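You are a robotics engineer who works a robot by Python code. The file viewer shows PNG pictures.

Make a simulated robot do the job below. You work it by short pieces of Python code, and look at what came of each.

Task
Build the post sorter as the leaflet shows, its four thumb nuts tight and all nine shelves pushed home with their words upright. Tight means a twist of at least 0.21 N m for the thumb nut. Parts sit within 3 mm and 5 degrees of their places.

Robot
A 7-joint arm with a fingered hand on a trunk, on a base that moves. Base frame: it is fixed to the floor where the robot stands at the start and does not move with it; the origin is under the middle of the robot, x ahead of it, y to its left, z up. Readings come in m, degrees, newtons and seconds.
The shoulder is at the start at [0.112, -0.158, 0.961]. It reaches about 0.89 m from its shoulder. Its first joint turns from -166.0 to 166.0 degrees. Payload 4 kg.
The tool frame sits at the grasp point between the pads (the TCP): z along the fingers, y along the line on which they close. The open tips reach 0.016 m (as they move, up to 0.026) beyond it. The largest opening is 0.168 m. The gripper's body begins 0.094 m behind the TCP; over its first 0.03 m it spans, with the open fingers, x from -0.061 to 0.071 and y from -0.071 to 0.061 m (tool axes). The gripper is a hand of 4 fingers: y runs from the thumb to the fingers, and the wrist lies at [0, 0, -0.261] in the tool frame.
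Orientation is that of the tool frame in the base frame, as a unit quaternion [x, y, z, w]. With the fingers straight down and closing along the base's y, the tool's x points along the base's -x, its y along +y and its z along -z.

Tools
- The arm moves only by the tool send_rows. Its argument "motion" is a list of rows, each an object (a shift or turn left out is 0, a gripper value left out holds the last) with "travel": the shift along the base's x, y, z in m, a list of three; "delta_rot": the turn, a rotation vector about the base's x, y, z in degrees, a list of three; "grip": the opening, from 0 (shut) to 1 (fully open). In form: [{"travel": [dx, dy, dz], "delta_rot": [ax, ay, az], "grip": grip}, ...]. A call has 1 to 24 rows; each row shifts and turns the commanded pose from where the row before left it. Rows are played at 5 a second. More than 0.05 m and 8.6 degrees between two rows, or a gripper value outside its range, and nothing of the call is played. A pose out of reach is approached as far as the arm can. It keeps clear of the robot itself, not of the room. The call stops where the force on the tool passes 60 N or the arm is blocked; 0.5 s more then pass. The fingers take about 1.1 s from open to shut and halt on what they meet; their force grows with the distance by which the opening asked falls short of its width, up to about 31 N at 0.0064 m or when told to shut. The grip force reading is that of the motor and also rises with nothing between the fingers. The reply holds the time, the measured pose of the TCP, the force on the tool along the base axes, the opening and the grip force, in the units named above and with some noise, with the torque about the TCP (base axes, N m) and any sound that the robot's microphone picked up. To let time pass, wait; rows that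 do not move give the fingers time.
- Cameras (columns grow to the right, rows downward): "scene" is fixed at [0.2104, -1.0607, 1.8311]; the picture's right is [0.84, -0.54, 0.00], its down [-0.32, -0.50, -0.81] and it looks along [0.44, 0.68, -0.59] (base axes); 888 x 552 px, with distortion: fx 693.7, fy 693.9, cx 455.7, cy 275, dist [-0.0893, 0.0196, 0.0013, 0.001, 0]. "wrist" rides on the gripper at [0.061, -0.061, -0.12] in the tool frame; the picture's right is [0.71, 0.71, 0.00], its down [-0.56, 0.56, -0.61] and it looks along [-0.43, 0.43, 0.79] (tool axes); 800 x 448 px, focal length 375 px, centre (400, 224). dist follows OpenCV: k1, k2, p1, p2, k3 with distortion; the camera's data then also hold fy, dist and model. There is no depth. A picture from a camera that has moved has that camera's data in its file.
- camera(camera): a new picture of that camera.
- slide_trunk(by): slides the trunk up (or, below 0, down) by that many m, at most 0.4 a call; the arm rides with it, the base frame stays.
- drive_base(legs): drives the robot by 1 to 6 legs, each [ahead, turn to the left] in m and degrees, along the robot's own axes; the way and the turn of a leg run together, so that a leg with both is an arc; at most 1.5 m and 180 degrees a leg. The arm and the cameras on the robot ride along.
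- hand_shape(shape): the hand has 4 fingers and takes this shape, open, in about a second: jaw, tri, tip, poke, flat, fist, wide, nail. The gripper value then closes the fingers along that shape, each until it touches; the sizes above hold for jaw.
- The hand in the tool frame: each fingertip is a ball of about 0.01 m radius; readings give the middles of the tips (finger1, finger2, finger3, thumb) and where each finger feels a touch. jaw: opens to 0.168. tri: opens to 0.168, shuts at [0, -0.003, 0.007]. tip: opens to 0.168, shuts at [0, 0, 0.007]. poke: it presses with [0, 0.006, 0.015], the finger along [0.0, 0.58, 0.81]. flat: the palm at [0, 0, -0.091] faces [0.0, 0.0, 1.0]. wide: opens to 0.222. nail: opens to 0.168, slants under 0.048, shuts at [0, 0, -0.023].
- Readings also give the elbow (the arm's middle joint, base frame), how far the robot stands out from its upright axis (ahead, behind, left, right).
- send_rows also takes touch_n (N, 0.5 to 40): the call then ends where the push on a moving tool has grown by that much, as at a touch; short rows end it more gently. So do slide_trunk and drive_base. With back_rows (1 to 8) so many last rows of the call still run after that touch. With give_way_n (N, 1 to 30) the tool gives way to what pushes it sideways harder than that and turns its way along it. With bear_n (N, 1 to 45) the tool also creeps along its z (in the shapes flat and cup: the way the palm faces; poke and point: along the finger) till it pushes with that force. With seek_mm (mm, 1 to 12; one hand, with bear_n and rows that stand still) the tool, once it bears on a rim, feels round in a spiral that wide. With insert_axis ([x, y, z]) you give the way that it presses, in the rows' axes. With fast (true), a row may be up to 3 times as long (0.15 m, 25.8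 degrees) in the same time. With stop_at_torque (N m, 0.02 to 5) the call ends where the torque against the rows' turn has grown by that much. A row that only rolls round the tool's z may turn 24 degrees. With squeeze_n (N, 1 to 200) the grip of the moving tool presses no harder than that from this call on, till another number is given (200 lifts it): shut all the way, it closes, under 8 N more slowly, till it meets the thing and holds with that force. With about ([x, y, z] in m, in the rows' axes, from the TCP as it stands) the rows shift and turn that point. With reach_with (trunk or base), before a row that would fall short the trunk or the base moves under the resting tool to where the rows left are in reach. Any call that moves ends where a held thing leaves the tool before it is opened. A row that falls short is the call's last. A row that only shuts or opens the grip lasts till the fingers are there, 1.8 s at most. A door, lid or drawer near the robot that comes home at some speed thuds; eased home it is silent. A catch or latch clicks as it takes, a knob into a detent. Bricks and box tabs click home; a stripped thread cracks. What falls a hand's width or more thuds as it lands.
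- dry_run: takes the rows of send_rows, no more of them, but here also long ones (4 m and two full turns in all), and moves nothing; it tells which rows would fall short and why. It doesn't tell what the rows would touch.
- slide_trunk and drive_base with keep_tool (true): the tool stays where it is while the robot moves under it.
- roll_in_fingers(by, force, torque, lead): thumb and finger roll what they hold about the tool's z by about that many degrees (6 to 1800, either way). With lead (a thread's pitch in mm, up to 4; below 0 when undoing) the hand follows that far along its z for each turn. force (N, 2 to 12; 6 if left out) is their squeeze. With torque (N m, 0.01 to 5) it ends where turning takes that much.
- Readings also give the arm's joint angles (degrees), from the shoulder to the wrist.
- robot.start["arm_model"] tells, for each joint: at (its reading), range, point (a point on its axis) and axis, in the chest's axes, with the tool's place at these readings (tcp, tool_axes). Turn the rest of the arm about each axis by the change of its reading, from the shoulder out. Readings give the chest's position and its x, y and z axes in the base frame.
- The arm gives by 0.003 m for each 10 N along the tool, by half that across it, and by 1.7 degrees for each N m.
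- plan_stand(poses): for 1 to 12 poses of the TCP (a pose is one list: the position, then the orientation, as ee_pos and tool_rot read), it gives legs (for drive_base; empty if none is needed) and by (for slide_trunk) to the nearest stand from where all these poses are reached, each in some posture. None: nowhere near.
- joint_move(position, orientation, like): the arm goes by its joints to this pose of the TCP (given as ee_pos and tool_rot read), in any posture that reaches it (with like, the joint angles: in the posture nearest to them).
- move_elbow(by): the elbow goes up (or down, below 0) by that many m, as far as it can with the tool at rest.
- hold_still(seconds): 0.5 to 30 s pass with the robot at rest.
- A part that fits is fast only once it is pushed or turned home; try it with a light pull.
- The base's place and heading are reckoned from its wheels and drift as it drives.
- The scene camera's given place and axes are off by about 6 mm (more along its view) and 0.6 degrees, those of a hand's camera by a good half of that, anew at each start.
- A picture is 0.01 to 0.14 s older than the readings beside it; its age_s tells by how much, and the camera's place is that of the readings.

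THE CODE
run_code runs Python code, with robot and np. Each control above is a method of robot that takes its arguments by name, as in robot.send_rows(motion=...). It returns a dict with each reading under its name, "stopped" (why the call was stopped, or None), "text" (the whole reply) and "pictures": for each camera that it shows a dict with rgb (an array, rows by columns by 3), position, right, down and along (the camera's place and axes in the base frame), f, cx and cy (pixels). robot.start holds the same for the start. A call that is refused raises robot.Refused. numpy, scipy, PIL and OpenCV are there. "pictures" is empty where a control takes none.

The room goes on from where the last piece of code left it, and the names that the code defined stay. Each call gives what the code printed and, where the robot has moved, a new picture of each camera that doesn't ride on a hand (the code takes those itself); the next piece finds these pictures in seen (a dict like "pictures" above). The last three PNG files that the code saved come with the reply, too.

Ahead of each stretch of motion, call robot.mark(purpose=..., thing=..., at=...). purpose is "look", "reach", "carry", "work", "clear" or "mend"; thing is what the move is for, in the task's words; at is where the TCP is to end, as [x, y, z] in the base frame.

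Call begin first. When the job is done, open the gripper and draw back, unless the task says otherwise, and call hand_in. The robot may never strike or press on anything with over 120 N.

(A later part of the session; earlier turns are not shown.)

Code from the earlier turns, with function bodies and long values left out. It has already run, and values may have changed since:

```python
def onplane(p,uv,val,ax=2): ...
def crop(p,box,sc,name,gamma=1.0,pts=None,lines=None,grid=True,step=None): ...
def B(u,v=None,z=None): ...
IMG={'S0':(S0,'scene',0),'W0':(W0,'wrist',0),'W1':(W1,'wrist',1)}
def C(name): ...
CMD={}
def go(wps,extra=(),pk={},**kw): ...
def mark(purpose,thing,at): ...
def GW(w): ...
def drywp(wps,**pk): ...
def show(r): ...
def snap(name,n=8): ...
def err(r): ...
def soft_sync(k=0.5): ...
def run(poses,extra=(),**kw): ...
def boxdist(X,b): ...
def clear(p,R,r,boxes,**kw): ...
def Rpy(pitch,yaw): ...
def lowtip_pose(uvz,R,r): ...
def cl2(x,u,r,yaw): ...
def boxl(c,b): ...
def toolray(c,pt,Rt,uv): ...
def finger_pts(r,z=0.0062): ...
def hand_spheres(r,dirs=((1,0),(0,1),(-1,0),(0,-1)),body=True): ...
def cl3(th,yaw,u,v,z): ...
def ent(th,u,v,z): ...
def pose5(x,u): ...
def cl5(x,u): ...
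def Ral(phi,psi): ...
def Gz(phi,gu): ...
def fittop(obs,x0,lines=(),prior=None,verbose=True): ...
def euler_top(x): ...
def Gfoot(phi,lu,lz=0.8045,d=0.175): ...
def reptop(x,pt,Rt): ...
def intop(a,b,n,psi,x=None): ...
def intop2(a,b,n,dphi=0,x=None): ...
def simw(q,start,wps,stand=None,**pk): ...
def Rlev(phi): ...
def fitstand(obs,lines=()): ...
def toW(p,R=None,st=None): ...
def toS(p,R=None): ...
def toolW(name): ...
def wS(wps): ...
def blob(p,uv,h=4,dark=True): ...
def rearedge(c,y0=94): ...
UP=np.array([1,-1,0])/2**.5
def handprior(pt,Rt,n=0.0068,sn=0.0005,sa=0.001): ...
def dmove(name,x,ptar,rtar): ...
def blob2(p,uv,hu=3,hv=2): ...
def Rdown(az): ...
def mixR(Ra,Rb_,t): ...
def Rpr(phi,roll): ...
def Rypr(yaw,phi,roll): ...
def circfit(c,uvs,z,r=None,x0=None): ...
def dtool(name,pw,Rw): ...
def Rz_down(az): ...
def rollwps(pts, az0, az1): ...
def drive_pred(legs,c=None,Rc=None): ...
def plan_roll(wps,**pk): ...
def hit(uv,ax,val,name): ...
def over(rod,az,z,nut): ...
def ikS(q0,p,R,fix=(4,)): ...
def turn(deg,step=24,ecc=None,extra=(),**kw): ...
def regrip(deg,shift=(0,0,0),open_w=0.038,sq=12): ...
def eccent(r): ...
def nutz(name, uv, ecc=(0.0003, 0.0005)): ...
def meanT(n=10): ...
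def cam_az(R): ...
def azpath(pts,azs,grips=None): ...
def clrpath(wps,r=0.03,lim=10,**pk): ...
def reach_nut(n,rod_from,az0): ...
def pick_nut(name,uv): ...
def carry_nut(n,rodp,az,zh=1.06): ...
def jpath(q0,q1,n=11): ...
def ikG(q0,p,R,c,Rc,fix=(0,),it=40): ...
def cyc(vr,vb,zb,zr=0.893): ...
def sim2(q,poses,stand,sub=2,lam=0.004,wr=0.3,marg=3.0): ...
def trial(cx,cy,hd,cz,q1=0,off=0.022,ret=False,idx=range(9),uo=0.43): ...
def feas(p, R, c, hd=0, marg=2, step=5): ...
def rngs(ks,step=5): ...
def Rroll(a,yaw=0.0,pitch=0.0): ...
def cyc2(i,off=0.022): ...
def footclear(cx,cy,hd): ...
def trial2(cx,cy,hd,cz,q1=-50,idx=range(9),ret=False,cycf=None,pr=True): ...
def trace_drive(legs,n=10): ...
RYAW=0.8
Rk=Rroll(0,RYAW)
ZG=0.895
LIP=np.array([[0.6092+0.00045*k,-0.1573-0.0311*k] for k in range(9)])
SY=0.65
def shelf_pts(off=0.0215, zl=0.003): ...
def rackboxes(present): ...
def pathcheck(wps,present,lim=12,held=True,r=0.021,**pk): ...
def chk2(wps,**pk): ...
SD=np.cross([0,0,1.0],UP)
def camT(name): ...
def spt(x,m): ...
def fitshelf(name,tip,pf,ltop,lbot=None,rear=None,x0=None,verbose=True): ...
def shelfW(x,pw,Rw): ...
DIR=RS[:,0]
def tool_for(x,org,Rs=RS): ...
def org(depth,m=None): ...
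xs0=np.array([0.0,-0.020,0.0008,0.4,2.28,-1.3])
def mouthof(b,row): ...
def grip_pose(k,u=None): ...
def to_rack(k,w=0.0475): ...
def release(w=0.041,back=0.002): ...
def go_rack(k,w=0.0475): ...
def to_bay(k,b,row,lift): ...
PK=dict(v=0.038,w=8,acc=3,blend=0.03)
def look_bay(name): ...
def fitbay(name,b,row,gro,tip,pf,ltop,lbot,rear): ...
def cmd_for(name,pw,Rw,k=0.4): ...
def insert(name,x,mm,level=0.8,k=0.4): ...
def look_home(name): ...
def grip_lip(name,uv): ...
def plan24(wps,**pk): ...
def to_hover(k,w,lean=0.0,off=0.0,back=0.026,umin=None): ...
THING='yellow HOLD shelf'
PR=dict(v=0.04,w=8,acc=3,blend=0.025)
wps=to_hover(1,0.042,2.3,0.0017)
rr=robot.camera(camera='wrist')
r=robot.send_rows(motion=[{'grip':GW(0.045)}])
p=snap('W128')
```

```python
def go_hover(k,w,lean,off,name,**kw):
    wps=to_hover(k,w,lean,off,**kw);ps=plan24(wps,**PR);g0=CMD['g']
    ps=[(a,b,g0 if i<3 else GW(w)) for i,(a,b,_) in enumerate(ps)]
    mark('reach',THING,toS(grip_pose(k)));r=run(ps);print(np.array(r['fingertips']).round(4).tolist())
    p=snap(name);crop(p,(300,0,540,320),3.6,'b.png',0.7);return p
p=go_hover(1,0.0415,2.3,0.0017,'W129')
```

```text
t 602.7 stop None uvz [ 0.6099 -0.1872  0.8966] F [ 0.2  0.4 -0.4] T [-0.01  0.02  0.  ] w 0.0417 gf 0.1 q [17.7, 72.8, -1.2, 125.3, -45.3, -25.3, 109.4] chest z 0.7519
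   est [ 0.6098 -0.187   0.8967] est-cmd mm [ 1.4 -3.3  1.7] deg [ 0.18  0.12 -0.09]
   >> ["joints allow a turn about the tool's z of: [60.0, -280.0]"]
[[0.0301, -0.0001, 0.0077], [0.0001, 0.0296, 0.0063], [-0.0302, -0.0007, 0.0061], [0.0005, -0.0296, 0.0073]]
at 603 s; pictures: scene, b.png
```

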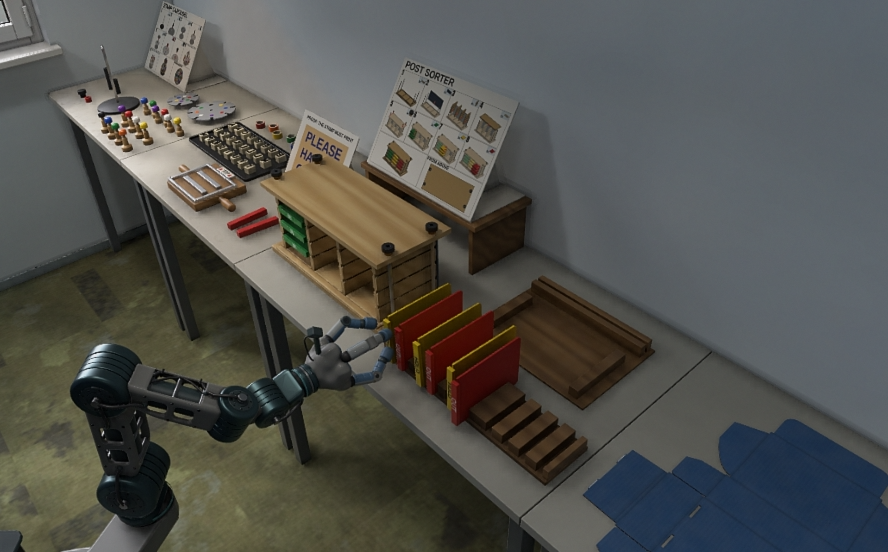

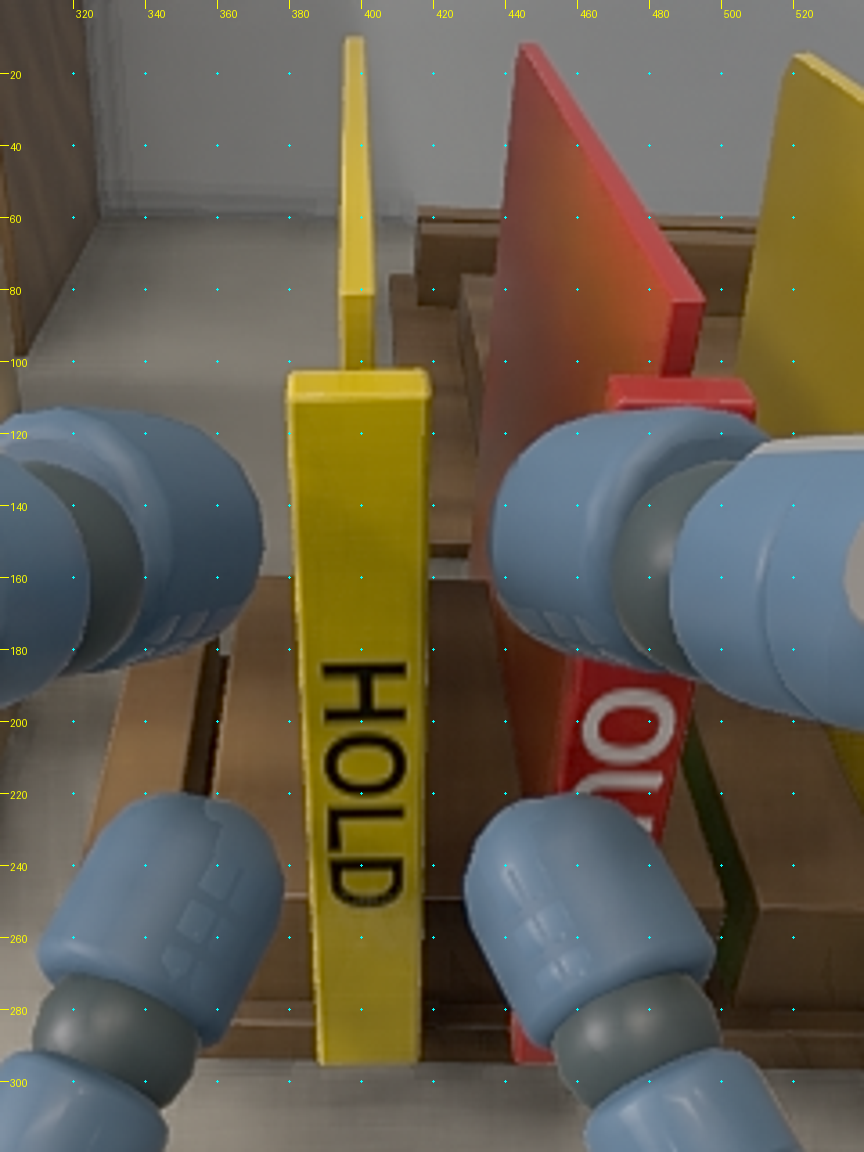

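```python
def measure_lip(name,top,bot):
    c=C(name);T=onplane(c,top,0.9273);Bm=onplane(c,bot,0.8193);v=Bm[1]+(T[1]-Bm[1])*(ZG-0.8193)/0.108
    lean=np.degrees(np.arctan2(T[1]-Bm[1],0.108));print('top',T.round(4),'bottom',Bm.round(4),'v',round(v,4),'lean',round(lean,2),'tool',toolW(name)[0].round(4))
    return np.array([0.5*(T[0]+Bm[0]),v]),lean
def move_in(name,k,lean,off,short=0.0):
    Rg=Rroll(lean,RYAW);g=grip_pose(k)+[-short,off,0]
    wps=[dtool(name,g-Rg[:,2]*0.019,Rg),dtool(name,g,Rg)]
    r=go(wps,pk=dict(v=0.007,w=2,acc=1.0,blend=0.002),touch_n=5);return r
LIP[1],lean=measure_lip('W129',(399.5,110.5),(402,295))
r=move_in('W129',1,lean,0.0012)
p=snap('W130');crop(p,(300,0,540,320),3.6,'b.png',0.7);print(toolW('W130')[0])
```

```text
top [ 0.6271 -0.1839  0.9273] bottom [ 0.626  -0.1891  0.8193] v -0.1855 lean 2.77 tool [ 0.6015 -0.187   0.8969]
t 604.3 stop None uvz [ 0.6326 -0.1818  0.8962] F [-1.6  2.9 -1.5] T [0.06 0.04 0.01] w 0.0414 gf 0.0 q [16.9, 69.3, 2.4, 121.2, -40.8, -26.7, 110.8] chest z 0.7519
   est [ 0.6323 -0.1819  0.8954] est-cmd mm [ 0.2 -0.7  2.3] deg [-0.01  0.11 -0.29]
   >> ['touch: [-, [0.0043, 0.0372, 0.0048], -, -]', "joints allow a turn about the tool's z of: [60.0, -280.0]"]
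[ 0.624  -0.1819  0.8954]
at 604 s; pictures: scene, b.png
```

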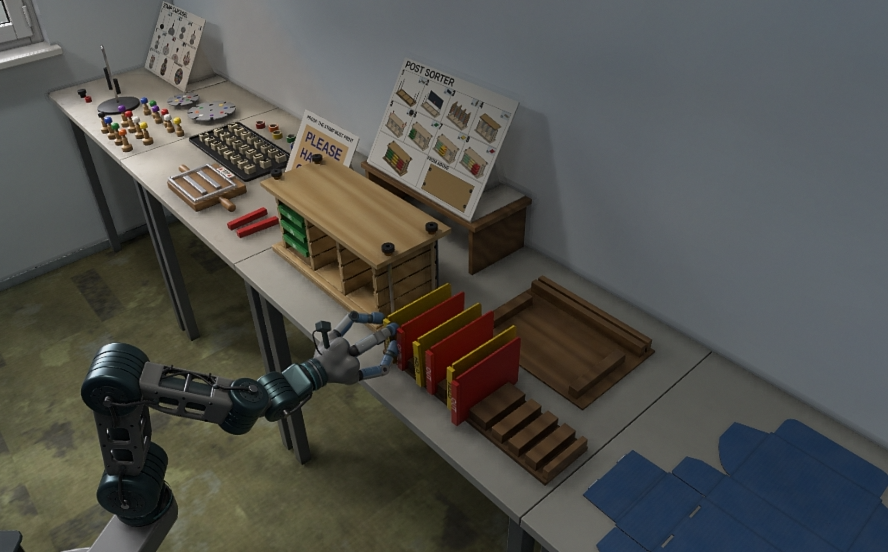

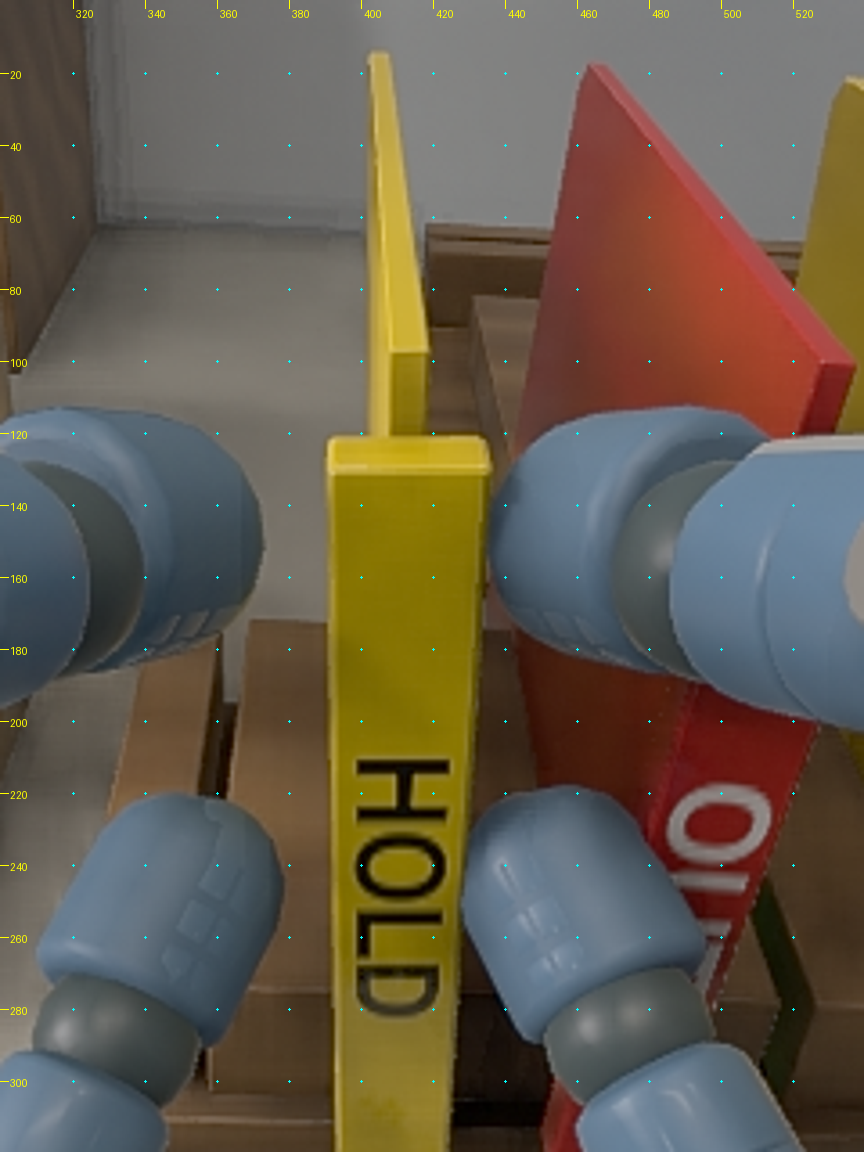

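```python
def grip_lip(name,uv,w1=0.033):
    X=onplane(C(name),uv,0.9273);pw,Rw=toolW(name);rel=Rw.T@(X-pw);dn=rel@SD;da=rel[2]-0.001
    print('lip',X.round(4),'lateral',round(dn,4),'depth err',round(da,4))
    dn=np.clip(0.85*dn,-0.004,0.004) if abs(dn)>0.0012 else 0;da=np.clip(0.7*da,-0.003,0.003) if abs(da)>0.0013 else 0
    d=CMD['R']@(SD*dn+np.array([0,0,da]))
    rows=([{'travel':B(d).tolist(),'grip':GW(w1)}] if np.linalg.norm(d)>0.0005 else [])+[{'grip':0.0}]
    r=robot.send_rows(motion=rows,squeeze_n=25);show(r)
    if len(rows)>1: CMD['p']=CMD['p']+d
    CMD['g']=0.0;err(r);print(r.get('touch'));return r
r=grip_lip('W130',(413.2,130.3))
p=snap('W131');crop(p,(300,0,540,320),3.6,'b.png',0.7)
def to_bay(k,b,row,lift):
    g,R0=toW(CMD['p'],CMD['R']);ph,Rh=tool_for(xs0,org(-0.014,mouthof(b,row)));up=R0@UP
    if lift:
        w=[(g+[-0.022,0,0]+up*0.055,R0),(g+[-0.062,0,0.147]+[0,0.5*0.147*up[1],0],Rk),((0.468,-0.145,1.018),Rroll(45,SY)),((0.470,max(ph[1]-0.07,-0.07),ph[2]+0.012),Rh),(ph,Rh)]
    else:
        w=[(g+[-0.032,0,0]+up*0.038,R0),((0.515,g[1]+0.3*max(-0.15-g[1],0),0.938),Rroll(6,RYAW)),((0.474,-0.09,0.935),Rroll(40,SY)),((0.476,max(ph[1]-0.05,-0.03),ph[2]+0.004),Rh),(ph,Rh)]
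    return wS(w)
wps=to_bay(1,1,2,False);tr=chk2(wps,**PK);drywp(wps,**PK);pathcheck(wps,[2,4,5,7,8],**PK)
```

```text
lip [ 0.6279 -0.1833  0.9273] lateral 0.0031 depth err 0.0029
t 606.0 stop None uvz [ 0.634  -0.1855  0.8941] F [ 3.5 -1.8  0. ] T [-0.   -0.01  0.02] w 0.037 gf 24.8 q [17.2, 69.0, 2.9, 120.7, -40.7, -26.8, 110.8] chest z 0.7519
   est [ 0.6343 -0.185   0.8945] est-cmd mm [ 0.  -1.2  1.2] deg [-0.07  0.1  -0.38]
[[0.0157, -0.0044, 0.0025], [-0.0038, 0.0157, 0.0031], [-0.0154, 0.0045, 0.0027], [0.0057, -0.0159, 0.0029]]
rows 18 end [-36.  53.  -3. 116.  36. -22.  58.] err 0.0 
  min [-36.  53. -37. 116. -58. -25.  56.] max [ 19.  88.   1. 145.  36. -12. 113.]
every row is in reach
   [ 0.62  -0.183  0.901] {'sh-blocks': -16.6, 's2': (3.0, 'dist1')}
   [ 0.605 -0.182  0.918] {'sh-blocks': -1.0}
   [ 0.576 -0.18   0.932] 
   [ 0.54  -0.176  0.936] 
   [ 0.514 -0.166  0.938] 
   [ 0.502 -0.148  0.937] 
   [ 0.493 -0.128  0.936] 
   [ 0.483 -0.109  0.936] 
   [ 0.476 -0.088  0.936] 
   [ 0.474 -0.06   0.938] 
   [ 0.475 -0.03   0.941] 
   [ 0.475 -0.     0.944] 
   [0.475 0.03  0.947] 
   [0.476 0.059 0.95 ] 
   [0.476 0.089 0.953] 
   [0.481 0.12  0.953] 
   [0.486 0.142 0.951] 
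   [0.489 0.152 0.95 ] {'sh-body': 10.5}
at 606 s; pictures: scene, b.png
```

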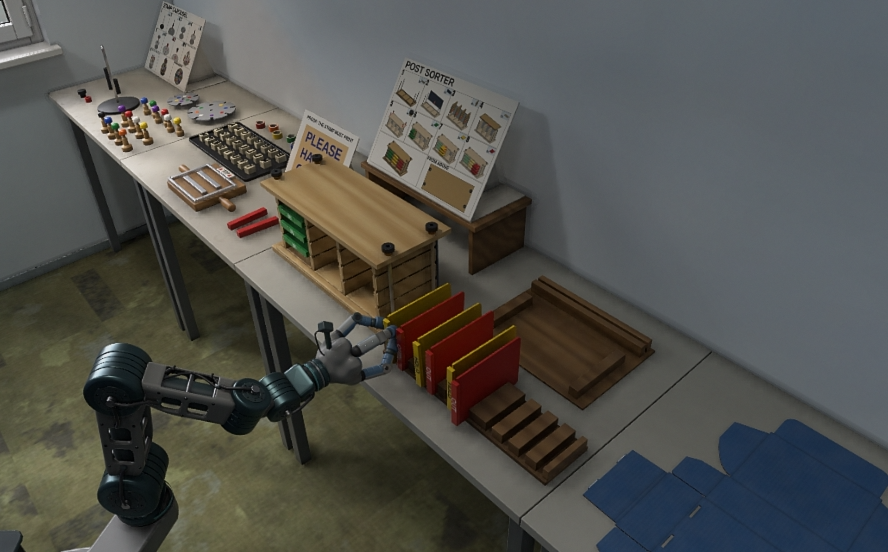

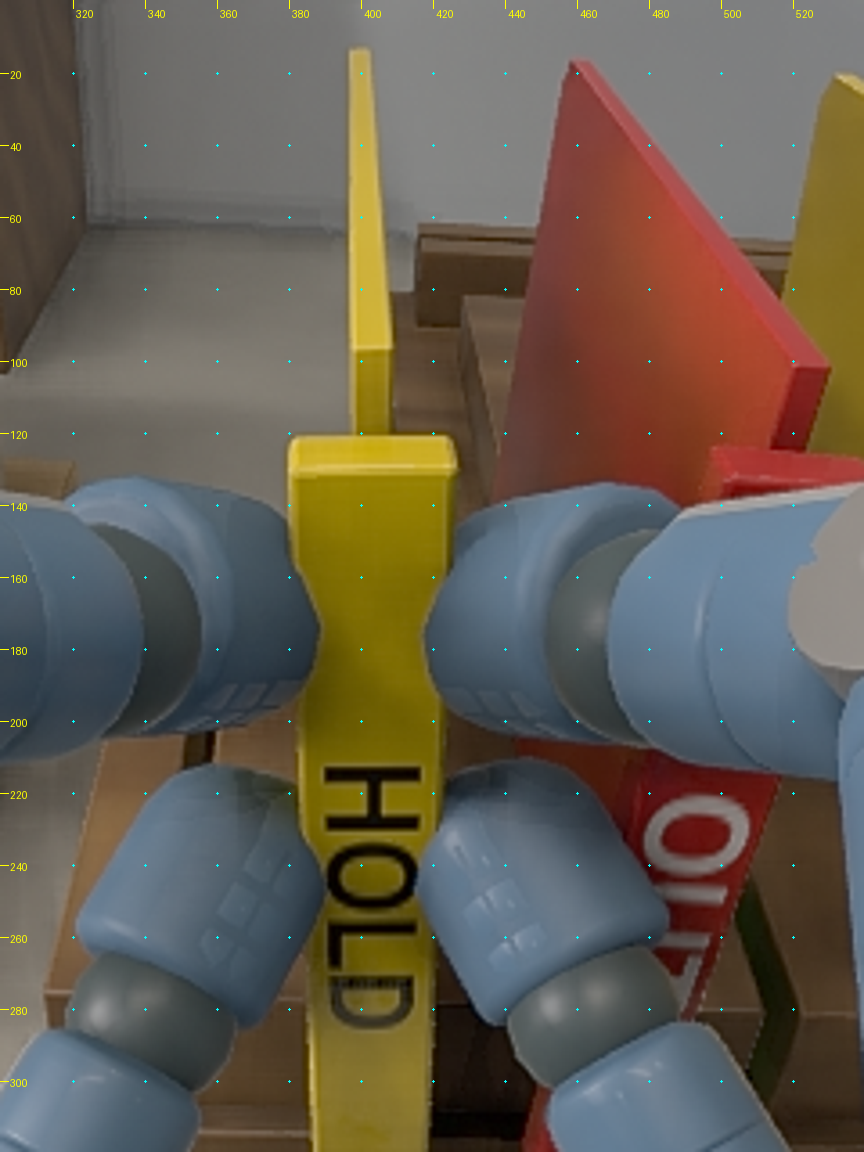

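```python
mark('carry',THING,wps[-1][0])
r=run(plan24(wps,**PK))
p=look_bay('W132')
```

```text
t 610.9 stop None uvz [0.5029 0.1516 0.9495] F [-0.2 -0.6 -1. ] T [0.   0.06 0.05] w 0.0369 gf 24.8 q [-40.0, 58.3, -0.9, 114.4, 33.7, -22.1, 57.4] chest z 0.7522
   est [0.5027 0.1511 0.9493] est-cmd mm [ 1.1 -1.8 -0.8] deg [-0.02  0.14 -0.02]
   >> ['touch: [[0.0147, -0.0036, 0.0029], [-0.0039, 0.0152, 0.0032], [-0.0161, 0.0041, 0.0029], [0.004, -0.016, 0.0031]]', "joints allow a turn about the tool's z of: [110.0, -230.0]"]
at 611 s; pictures: scene, b.png, a.png
```

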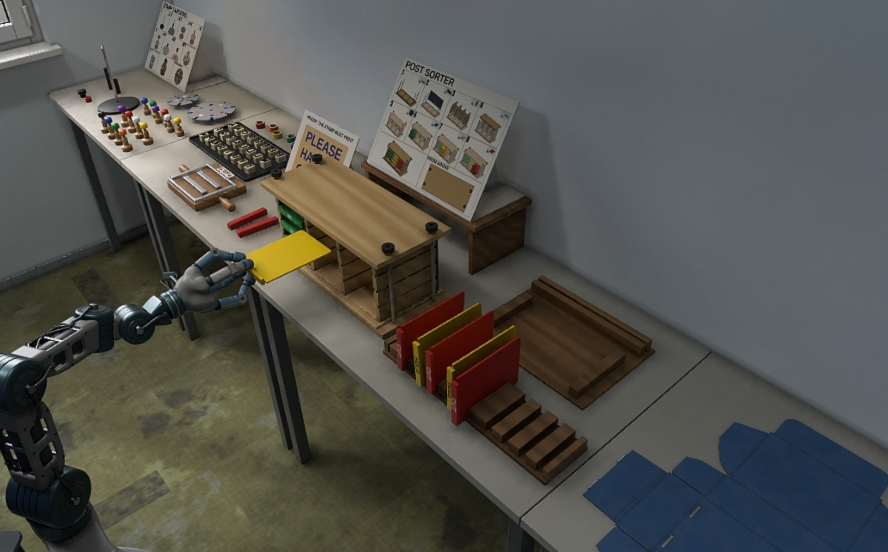

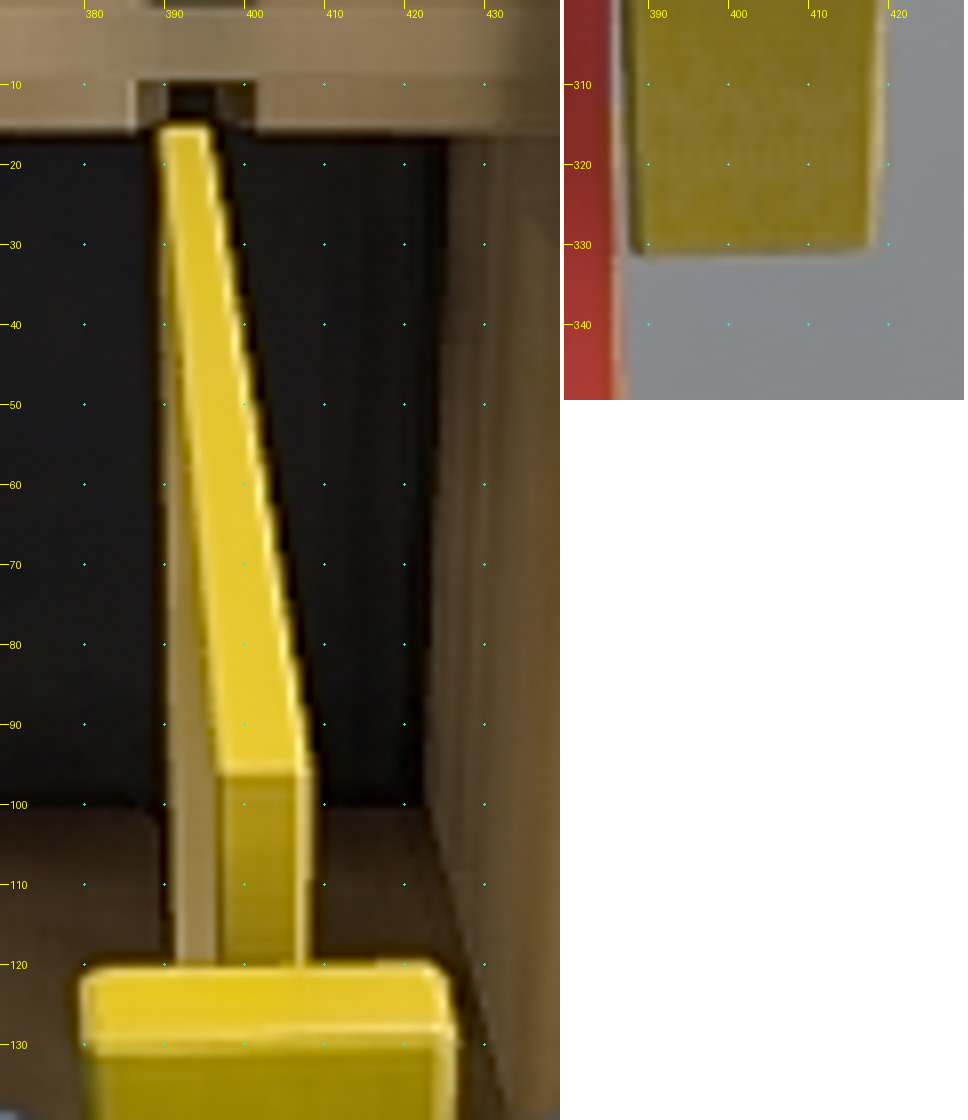

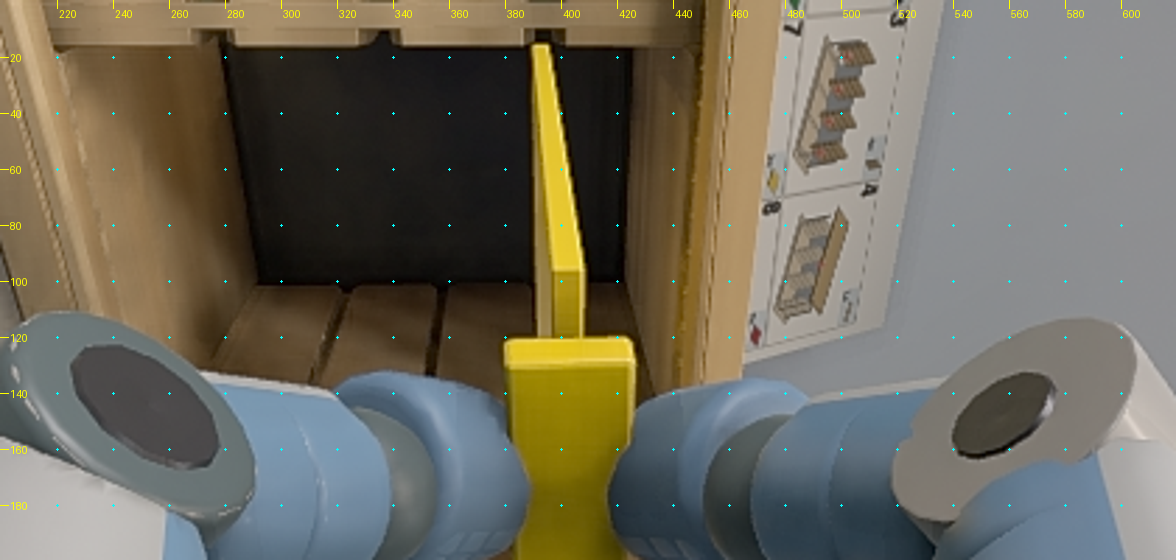

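```python
xs,mm=fitbay('W132',1,2,(394,9.5),(392.5,15.4),(402.5,96.2),[(379.6,131),(426.6,130.3)],(403,331),[((389.7,40),-1),((391,118),-1)])
r=insert('W132',xs,mm)
p=look_home('W133')
```

```text
shelf in tool (a,b,n) mm [ -1.4 -20.4  -0.3] rot [-0.13  2.02 -0.57] res [-0.2  0.2 -0.2 -0.6  0.2  0.7 -0.6 -0.1 -0.4  0.   0.2 -1.5  0.4]
groove [0.6808 0.1975 0.9505] mouth [0.6815 0.1334 0.9505] nominal [0.6815 0.1337 0.9511]
shelf rot [-0.55 -0.12  1.32] rear err mm [ 0.  -0.1 -1.1] front err [ 0.  -2.1 -1.4] depth -0.0144
t 619.4 stop stopped in row 24: the force on the tool changed by as much as was asked; the commanded pose now lies on the row's line, as far along as the tool got uvz [0.6887 0.1537 0.9517] F [-1.5  3.7 -3.9] T [0.06 0.07 0.01] w 0.0372 gf 25.2 q [-17.1, 43.7, 23.7, 80.4, 24.1, -14.3, 51.0] chest z 0.7522
   est [0.6887 0.1535 0.9516] est-cmd mm [0.  0.4 0.2] deg [ 0.09 -0.13 -0.04]
   >> ['touch: [[0.0151, -0.0037, 0.0034], [-0.0039, 0.0156, 0.003], [-0.0163, 0.0029, 0.0026], [0.004, -0.0174, 0.003]]', "joints allow a turn about the tool's z of: [120.0, -220.0]"]
depth 0.1715 lateral 0.0007 z 0.0007
at 619 s; pictures: scene, b.png
```

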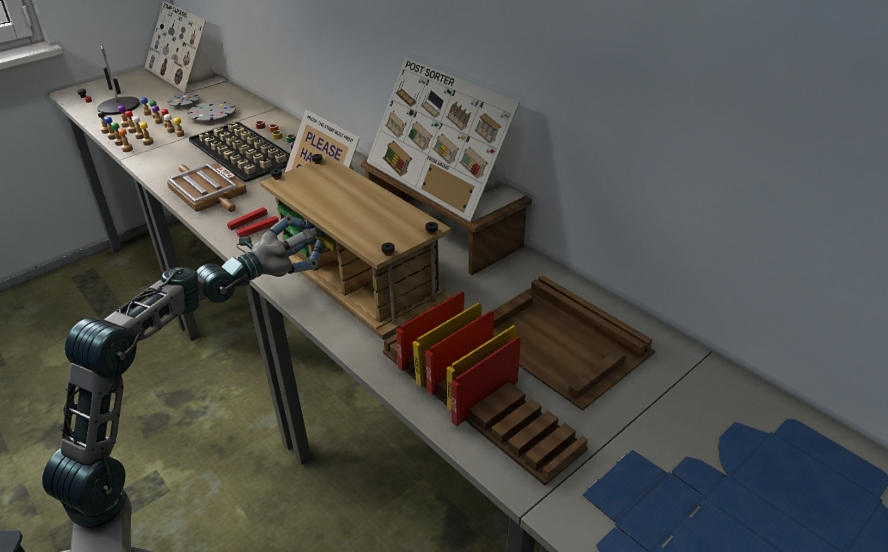

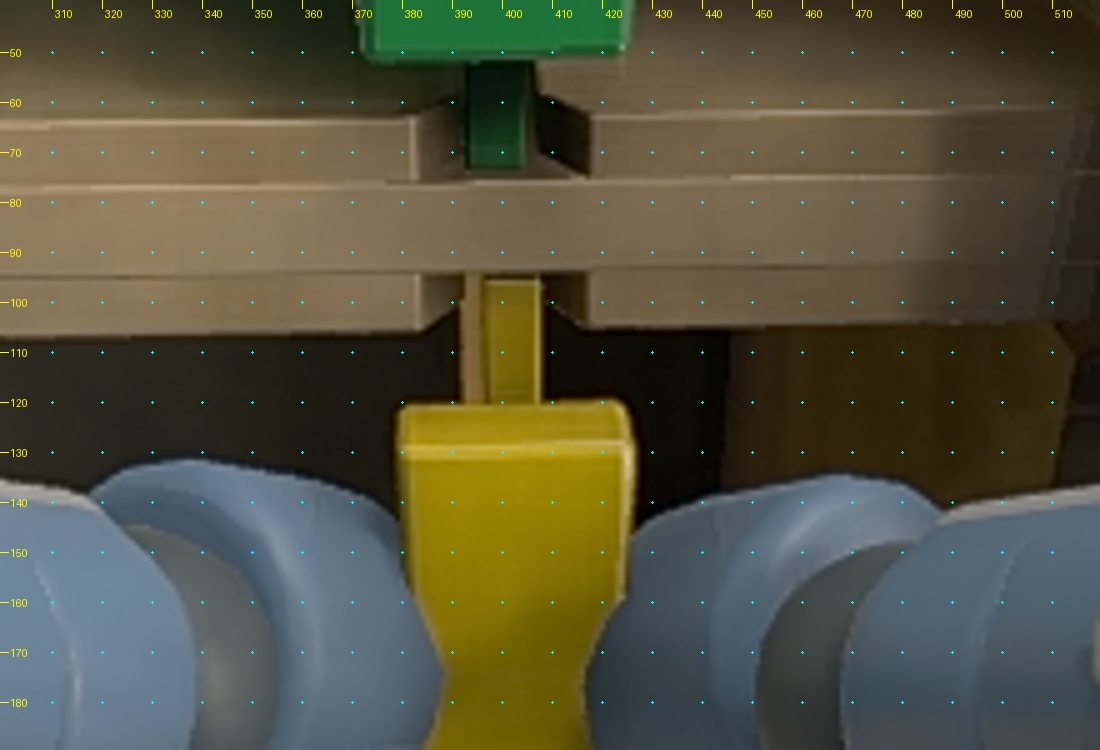

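```python
r=release(0.048)
p=snap('W134');crop(p,(300,60,520,300),4,'a.png',0.7)
```

```text
t 620.4 stop None uvz [0.6897 0.1499 0.9522] F [-0.6  0.6 -2.5] T [-0.   -0.01  0.02] w 0.0463 gf 0.1 q [-17.0, 43.9, 23.5, 80.5, 24.0, -14.4, 50.9] chest z 0.7522
[[0.0233, -0.0001, 0.0031], [0.0002, 0.0241, 0.0034], [-0.0258, 0.0005, 0.0041], [0.0001, -0.0272, 0.0044]] [None, None, [-0.0202, 0.0058, 0.0033], [0.0059, -0.0212, 0.0038]]
at 620 s; pictures: scene, a.png
```

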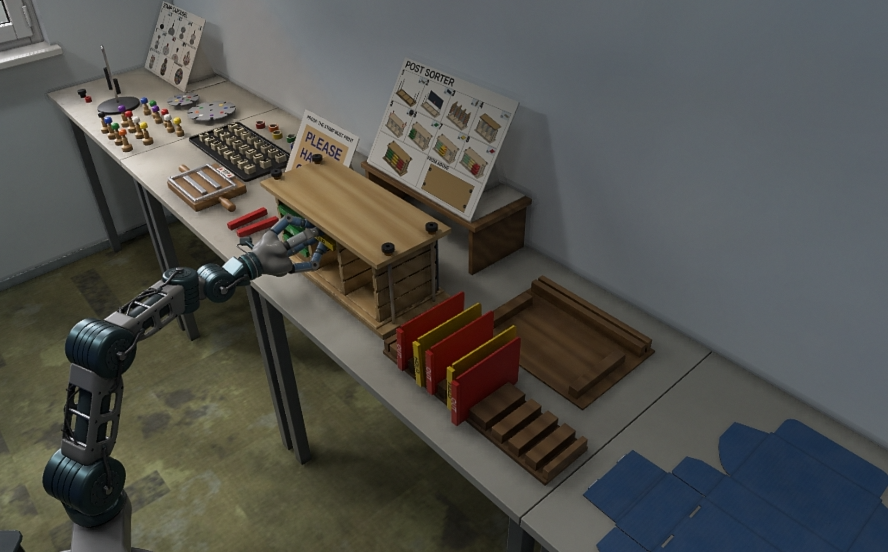

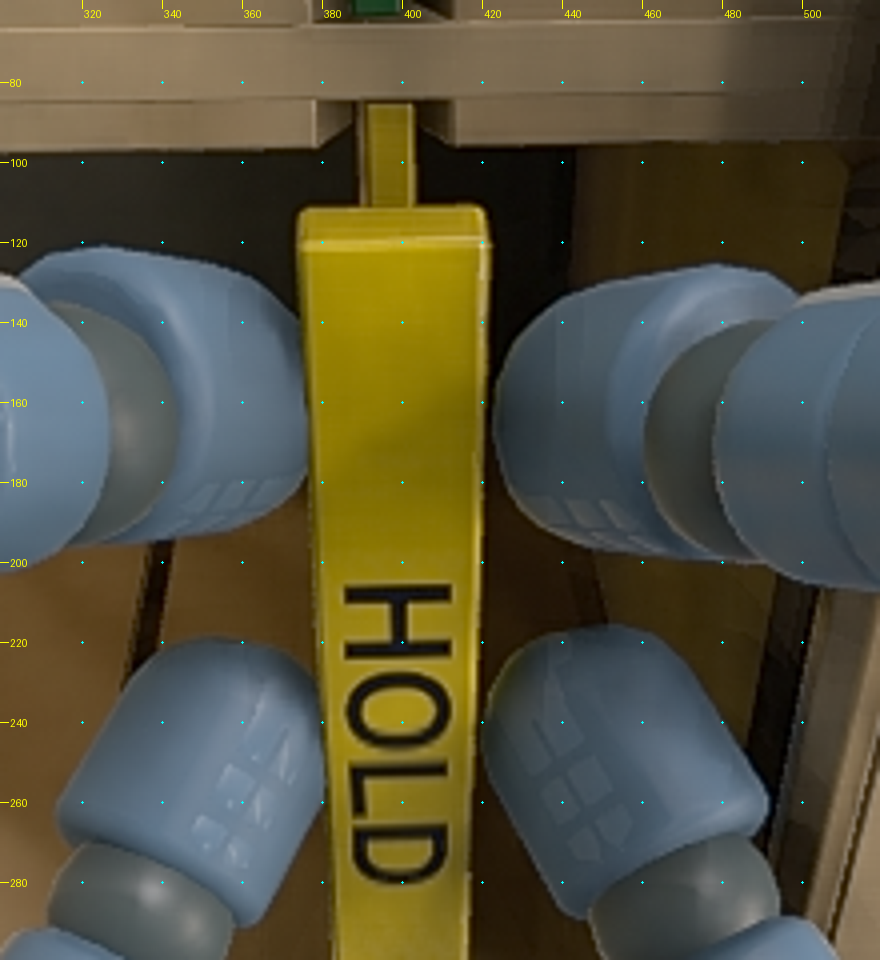

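```python
r=robot.send_rows(motion=[{'grip':GW(0.052)}]);show(r);CMD['g']=GW(0.052);print(np.array(r['fingertips']).round(4).tolist(),r.get('touch'))
p=snap('W135');crop(p,(300,60,520,300),4,'a.png',0.7)
```

```text
t 621.4 stop None uvz [0.6876 0.1517 0.9517] F [-4.4 -0.2 -5.9] T [ 0.   -0.17  0.05] w 0.0527 gf 0.0 q [-17.2, 44.0, 23.5, 81.0, 24.1, -14.9, 51.0] chest z 0.7521
[[0.0336, -0.0003, 0.0062], [-0.0001, 0.0337, 0.0067], [-0.036, 0.0007, 0.0067], [0.0002, -0.0361, 0.0065]] [[0.0504, 0.0043, -0.0057], [0.0058, 0.0511, -0.0061], None, None]
at 621 s; pictures: scene, a.png
```

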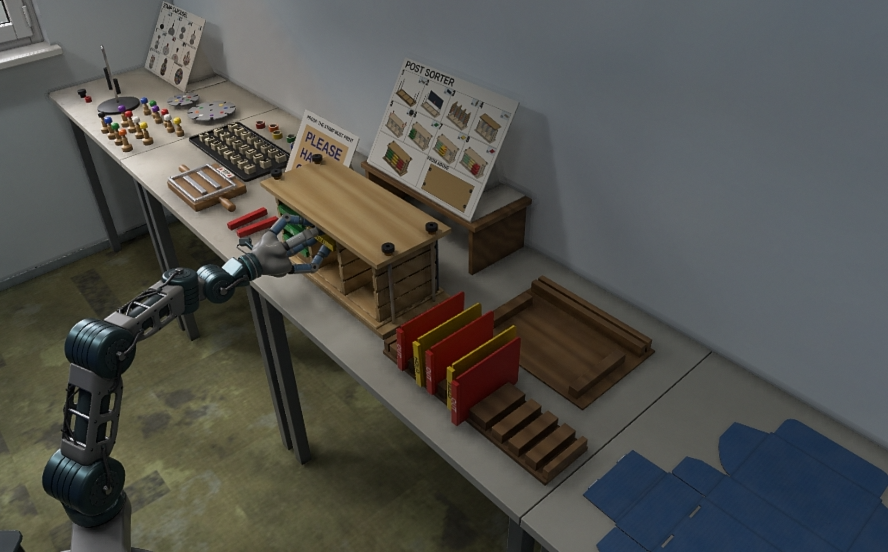

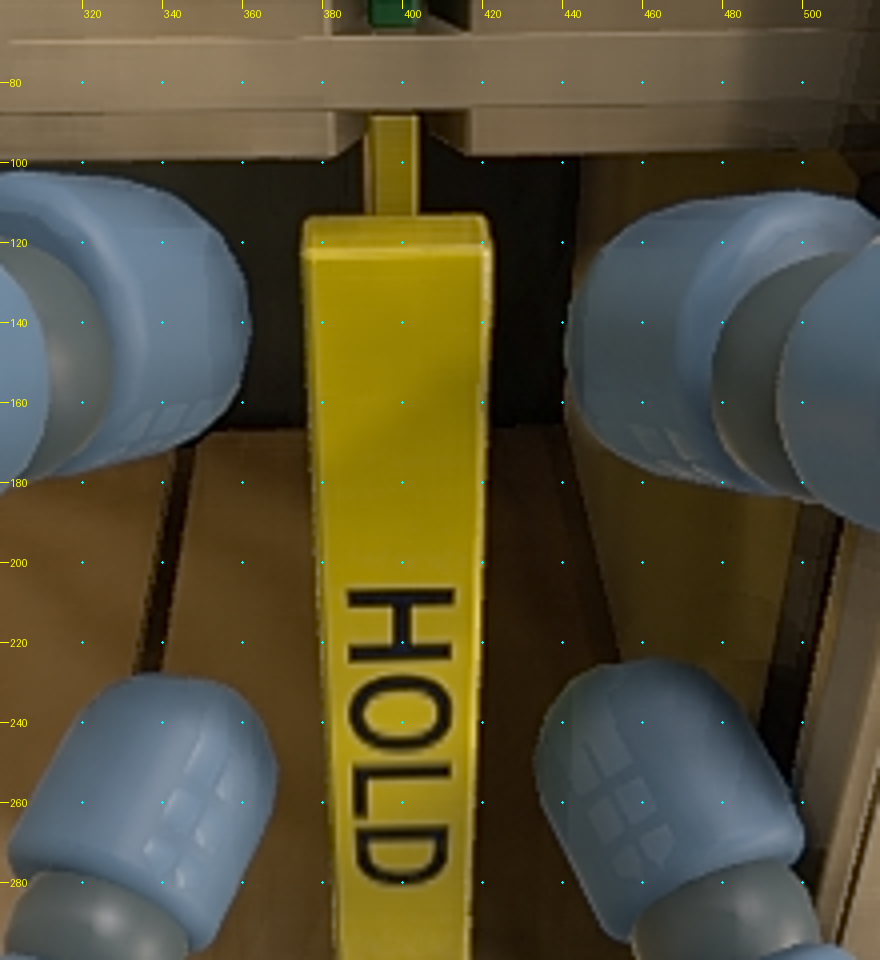

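```python
wps=to_hover(4,0.0415,2.6,0.0017);tr=chk2(wps,**PR);drywp(wps,**PR)
p=go_hover(4,0.0415,2.6,0.0025,'W136')
```

```text
rows 17 end [ 21.  83.  11. 112. -58. -19. 105.] err 0.0 
  min [-25.  44.  -3.  82. -61. -27.  51.] max [ 21.  87.  22. 124.  25. -14. 105.]
every row is in reach
t 625.3 stop None uvz [ 0.615  -0.28    0.8975] F [ 0.1 -0.  -0.4] T [ 0.01 -0.    0.03] w 0.0416 gf 0.1 q [23.4, 80.4, 10.3, 112.9, -58.3, -19.0, 104.7] chest z 0.7522
   est [ 0.6148 -0.2797  0.8974] est-cmd mm [ 3.9 -4.   2.4] deg [ 0.09 -0.09  0.08]
   >> ["joints allow a turn about the tool's z of: [60.0, -290.0]"]
[[0.0298, 0.0007, 0.007], [0.0004, 0.0298, 0.0067], [-0.0298, 0.0, 0.007], [-0.0002, -0.0303, 0.0074]]
at 625 s; pictures: scene, b.png
```

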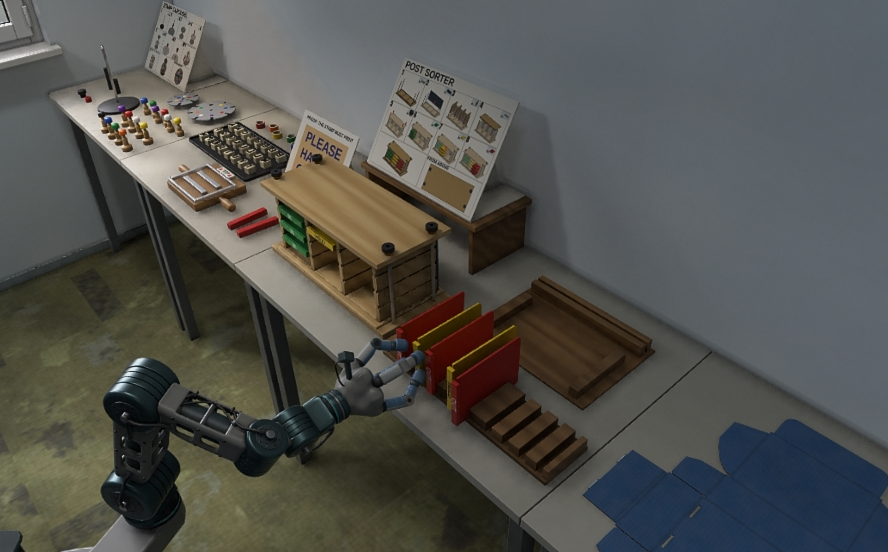

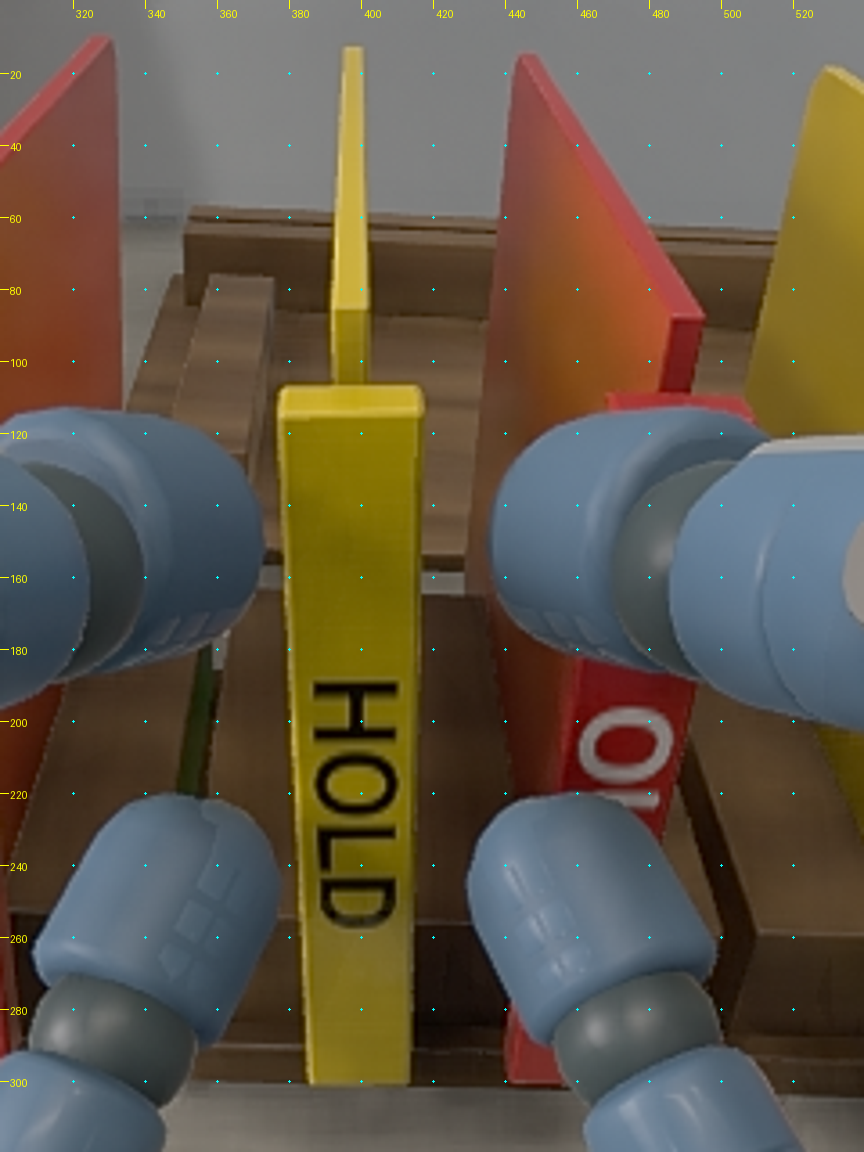

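```python
LIP[4],lean=measure_lip('W136',(397.3,115.5),(399.6,300.6))
r=move_in('W136',4,lean,0.0012)
p=snap('W137');crop(p,(300,0,540,320),3.6,'b.png',0.7);print(toolW('W137')[0],grip_pose(4))
```

```text
top [ 0.6297 -0.2755  0.9273] bottom [ 0.629  -0.2809  0.8193] v -0.2771 lean 2.9 tool [ 0.6079 -0.2796  0.8975]
t 626.9 stop None uvz [ 0.6326 -0.2732  0.8941] F [-0.9  1.  -0.2] T [ 0.06  0.03 -0.04] w 0.0416 gf 0.0 q [22.8, 77.4, 11.9, 110.5, -54.4, -20.0, 106.3] chest z 0.7522
   est [ 0.6325 -0.2738  0.8944] est-cmd mm [ 1.2 -1.5  1.9] deg [0.11 0.2  0.06]
   >> ['touch: [-, [0.004, 0.039, 0.0058], -, -]', "joints allow a turn about the tool's z of: [60.0, -290.0]"]
[ 0.6253 -0.2738  0.8945] [ 0.6282 -0.2771  0.895 ]
at 627 s; pictures: scene, b.png
```

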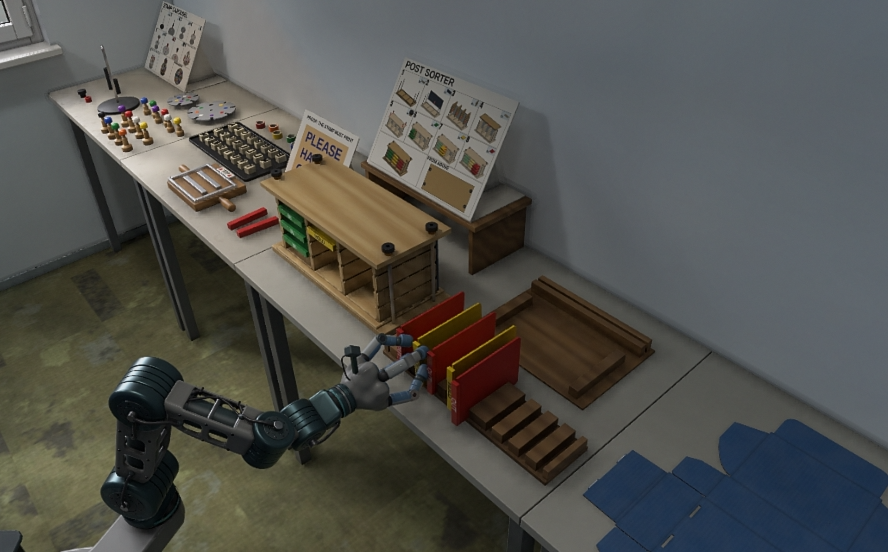

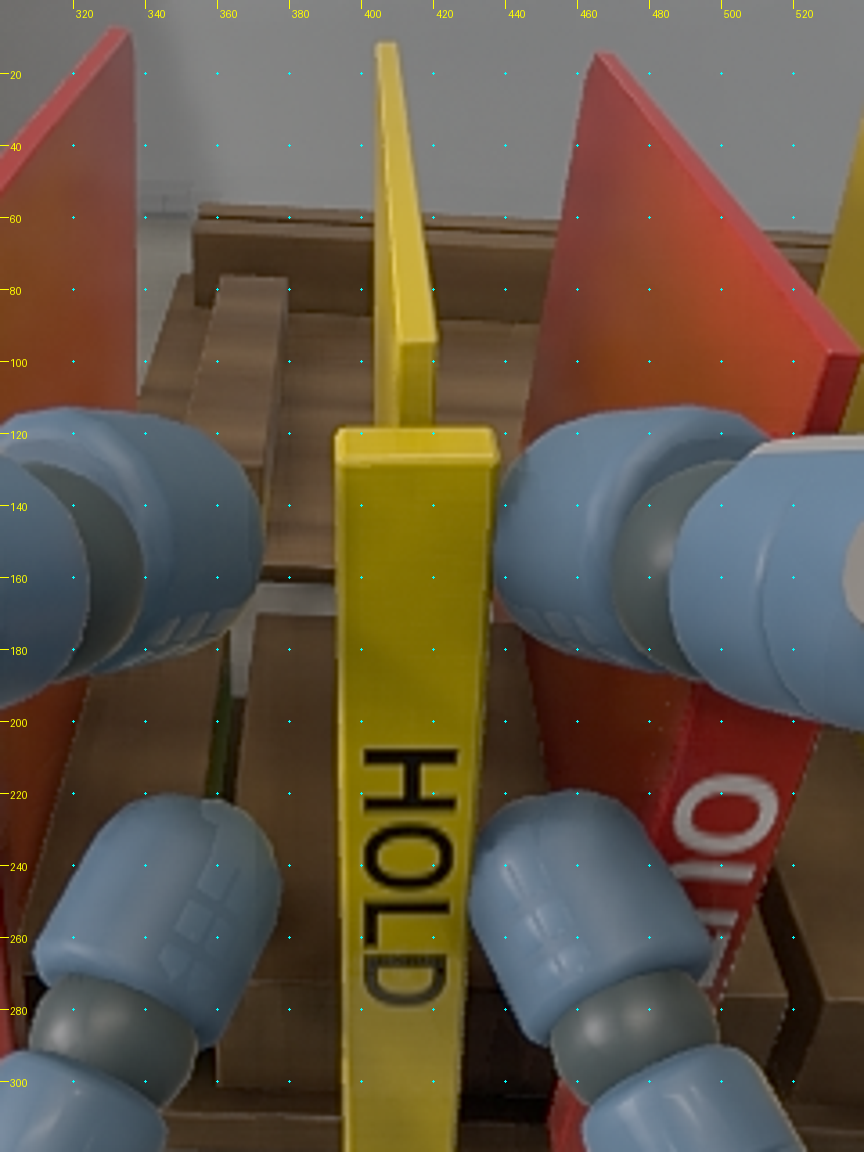

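```python
def grip_lip2(name,uv):
    X=onplane(C(name),uv,0.9273);pw,Rw=toolW(name);rel=Rw.T@(X-pw);dn=rel@SD;da=rel[2]-0.001
    print('lip',X.round(4),'lateral',round(dn,4),'depth err',round(da,4))
    d=CMD['R']@(SD*np.clip(0.9*dn,-0.004,0.004)+np.array([0,0,np.clip(0.6*da,-0.003,0.003)]))
    rows=[{'travel':B(0.7*d).tolist()},{'travel':B(0.3*d).tolist()},{'grip':0.0}]
    r=robot.send_rows(motion=rows,squeeze_n=25);show(r);CMD['p']=CMD['p']+d;CMD['g']=0.0;err(r);print(r.get('touch'));return r
r=grip_lip2('W137',(415.5,127.3))
p=snap('W138');crop(p,(300,0,540,320),3.6,'b.png',0.7)
soft_sync(0.6)
wps=to_bay(4,1,1,True);tr=chk2(wps,**PK);drywp(wps,**PK);pathcheck(wps,[2,5,7,8],**PK)
```

```text
lip [ 0.6301 -0.276   0.9273] lateral 0.0039 depth err 0.0036
t 629.3 stop None uvz [ 0.6329 -0.2793  0.8949] F [ 0.6 -0.2  0.3] T [-0.    0.04 -0.01] w 0.0268 gf 24.8 q [23.2, 77.1, 12.3, 110.0, -54.5, -19.8, 106.3] chest z 0.7522
   est [ 0.6334 -0.2778  0.8945] est-cmd mm [ 0.  -2.   1.7] deg [0.08 0.3  0.03]
[[0.0158, -0.0036, 0.0069], [-0.0041, 0.016, 0.0047], [-0.0161, 0.0041, 0.0053], [0.0039, -0.0157, 0.004]]
rows 21 end [-38.  54.   2. 121.  39. -29.  64.] err 0.0 
  min [-38.  54. -41. 101. -68. -30.  56.] max [ 27.  99.  11. 138.  39.  -1. 129.]
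every row is in reach
   [ 0.623 -0.276  0.903] {'sh-blocks': -16.2, 's5': (3.6, 'dist1')}
   [ 0.614 -0.275  0.924] {'sh-blocks': 4.5, 's5': (9.0, 'tip1')}
   [ 0.601 -0.274  0.956] 
   [ 0.586 -0.273  0.99 ] 
   [ 0.571 -0.272  1.023] 
   [ 0.556 -0.261  1.038] 
   [ 0.539 -0.239  1.035] 
   [ 0.522 -0.217  1.031] 
   [ 0.505 -0.194  1.027] 
   [ 0.488 -0.172  1.023] 
   [ 0.473 -0.148  1.018] 
   [ 0.468 -0.118  1.006] 
   [ 0.469 -0.084  0.991] 
   [ 0.469 -0.049  0.976] 
   [ 0.469 -0.015  0.961] 
   [0.469 0.019 0.946] 
   [0.47  0.053 0.931] 
   [0.473 0.088 0.919] 
   [0.481 0.121 0.912] 
   [0.486 0.142 0.909] 
   [0.489 0.152 0.907] {'sh-body': 10.5}
at 629 s; pictures: scene, b.png
```

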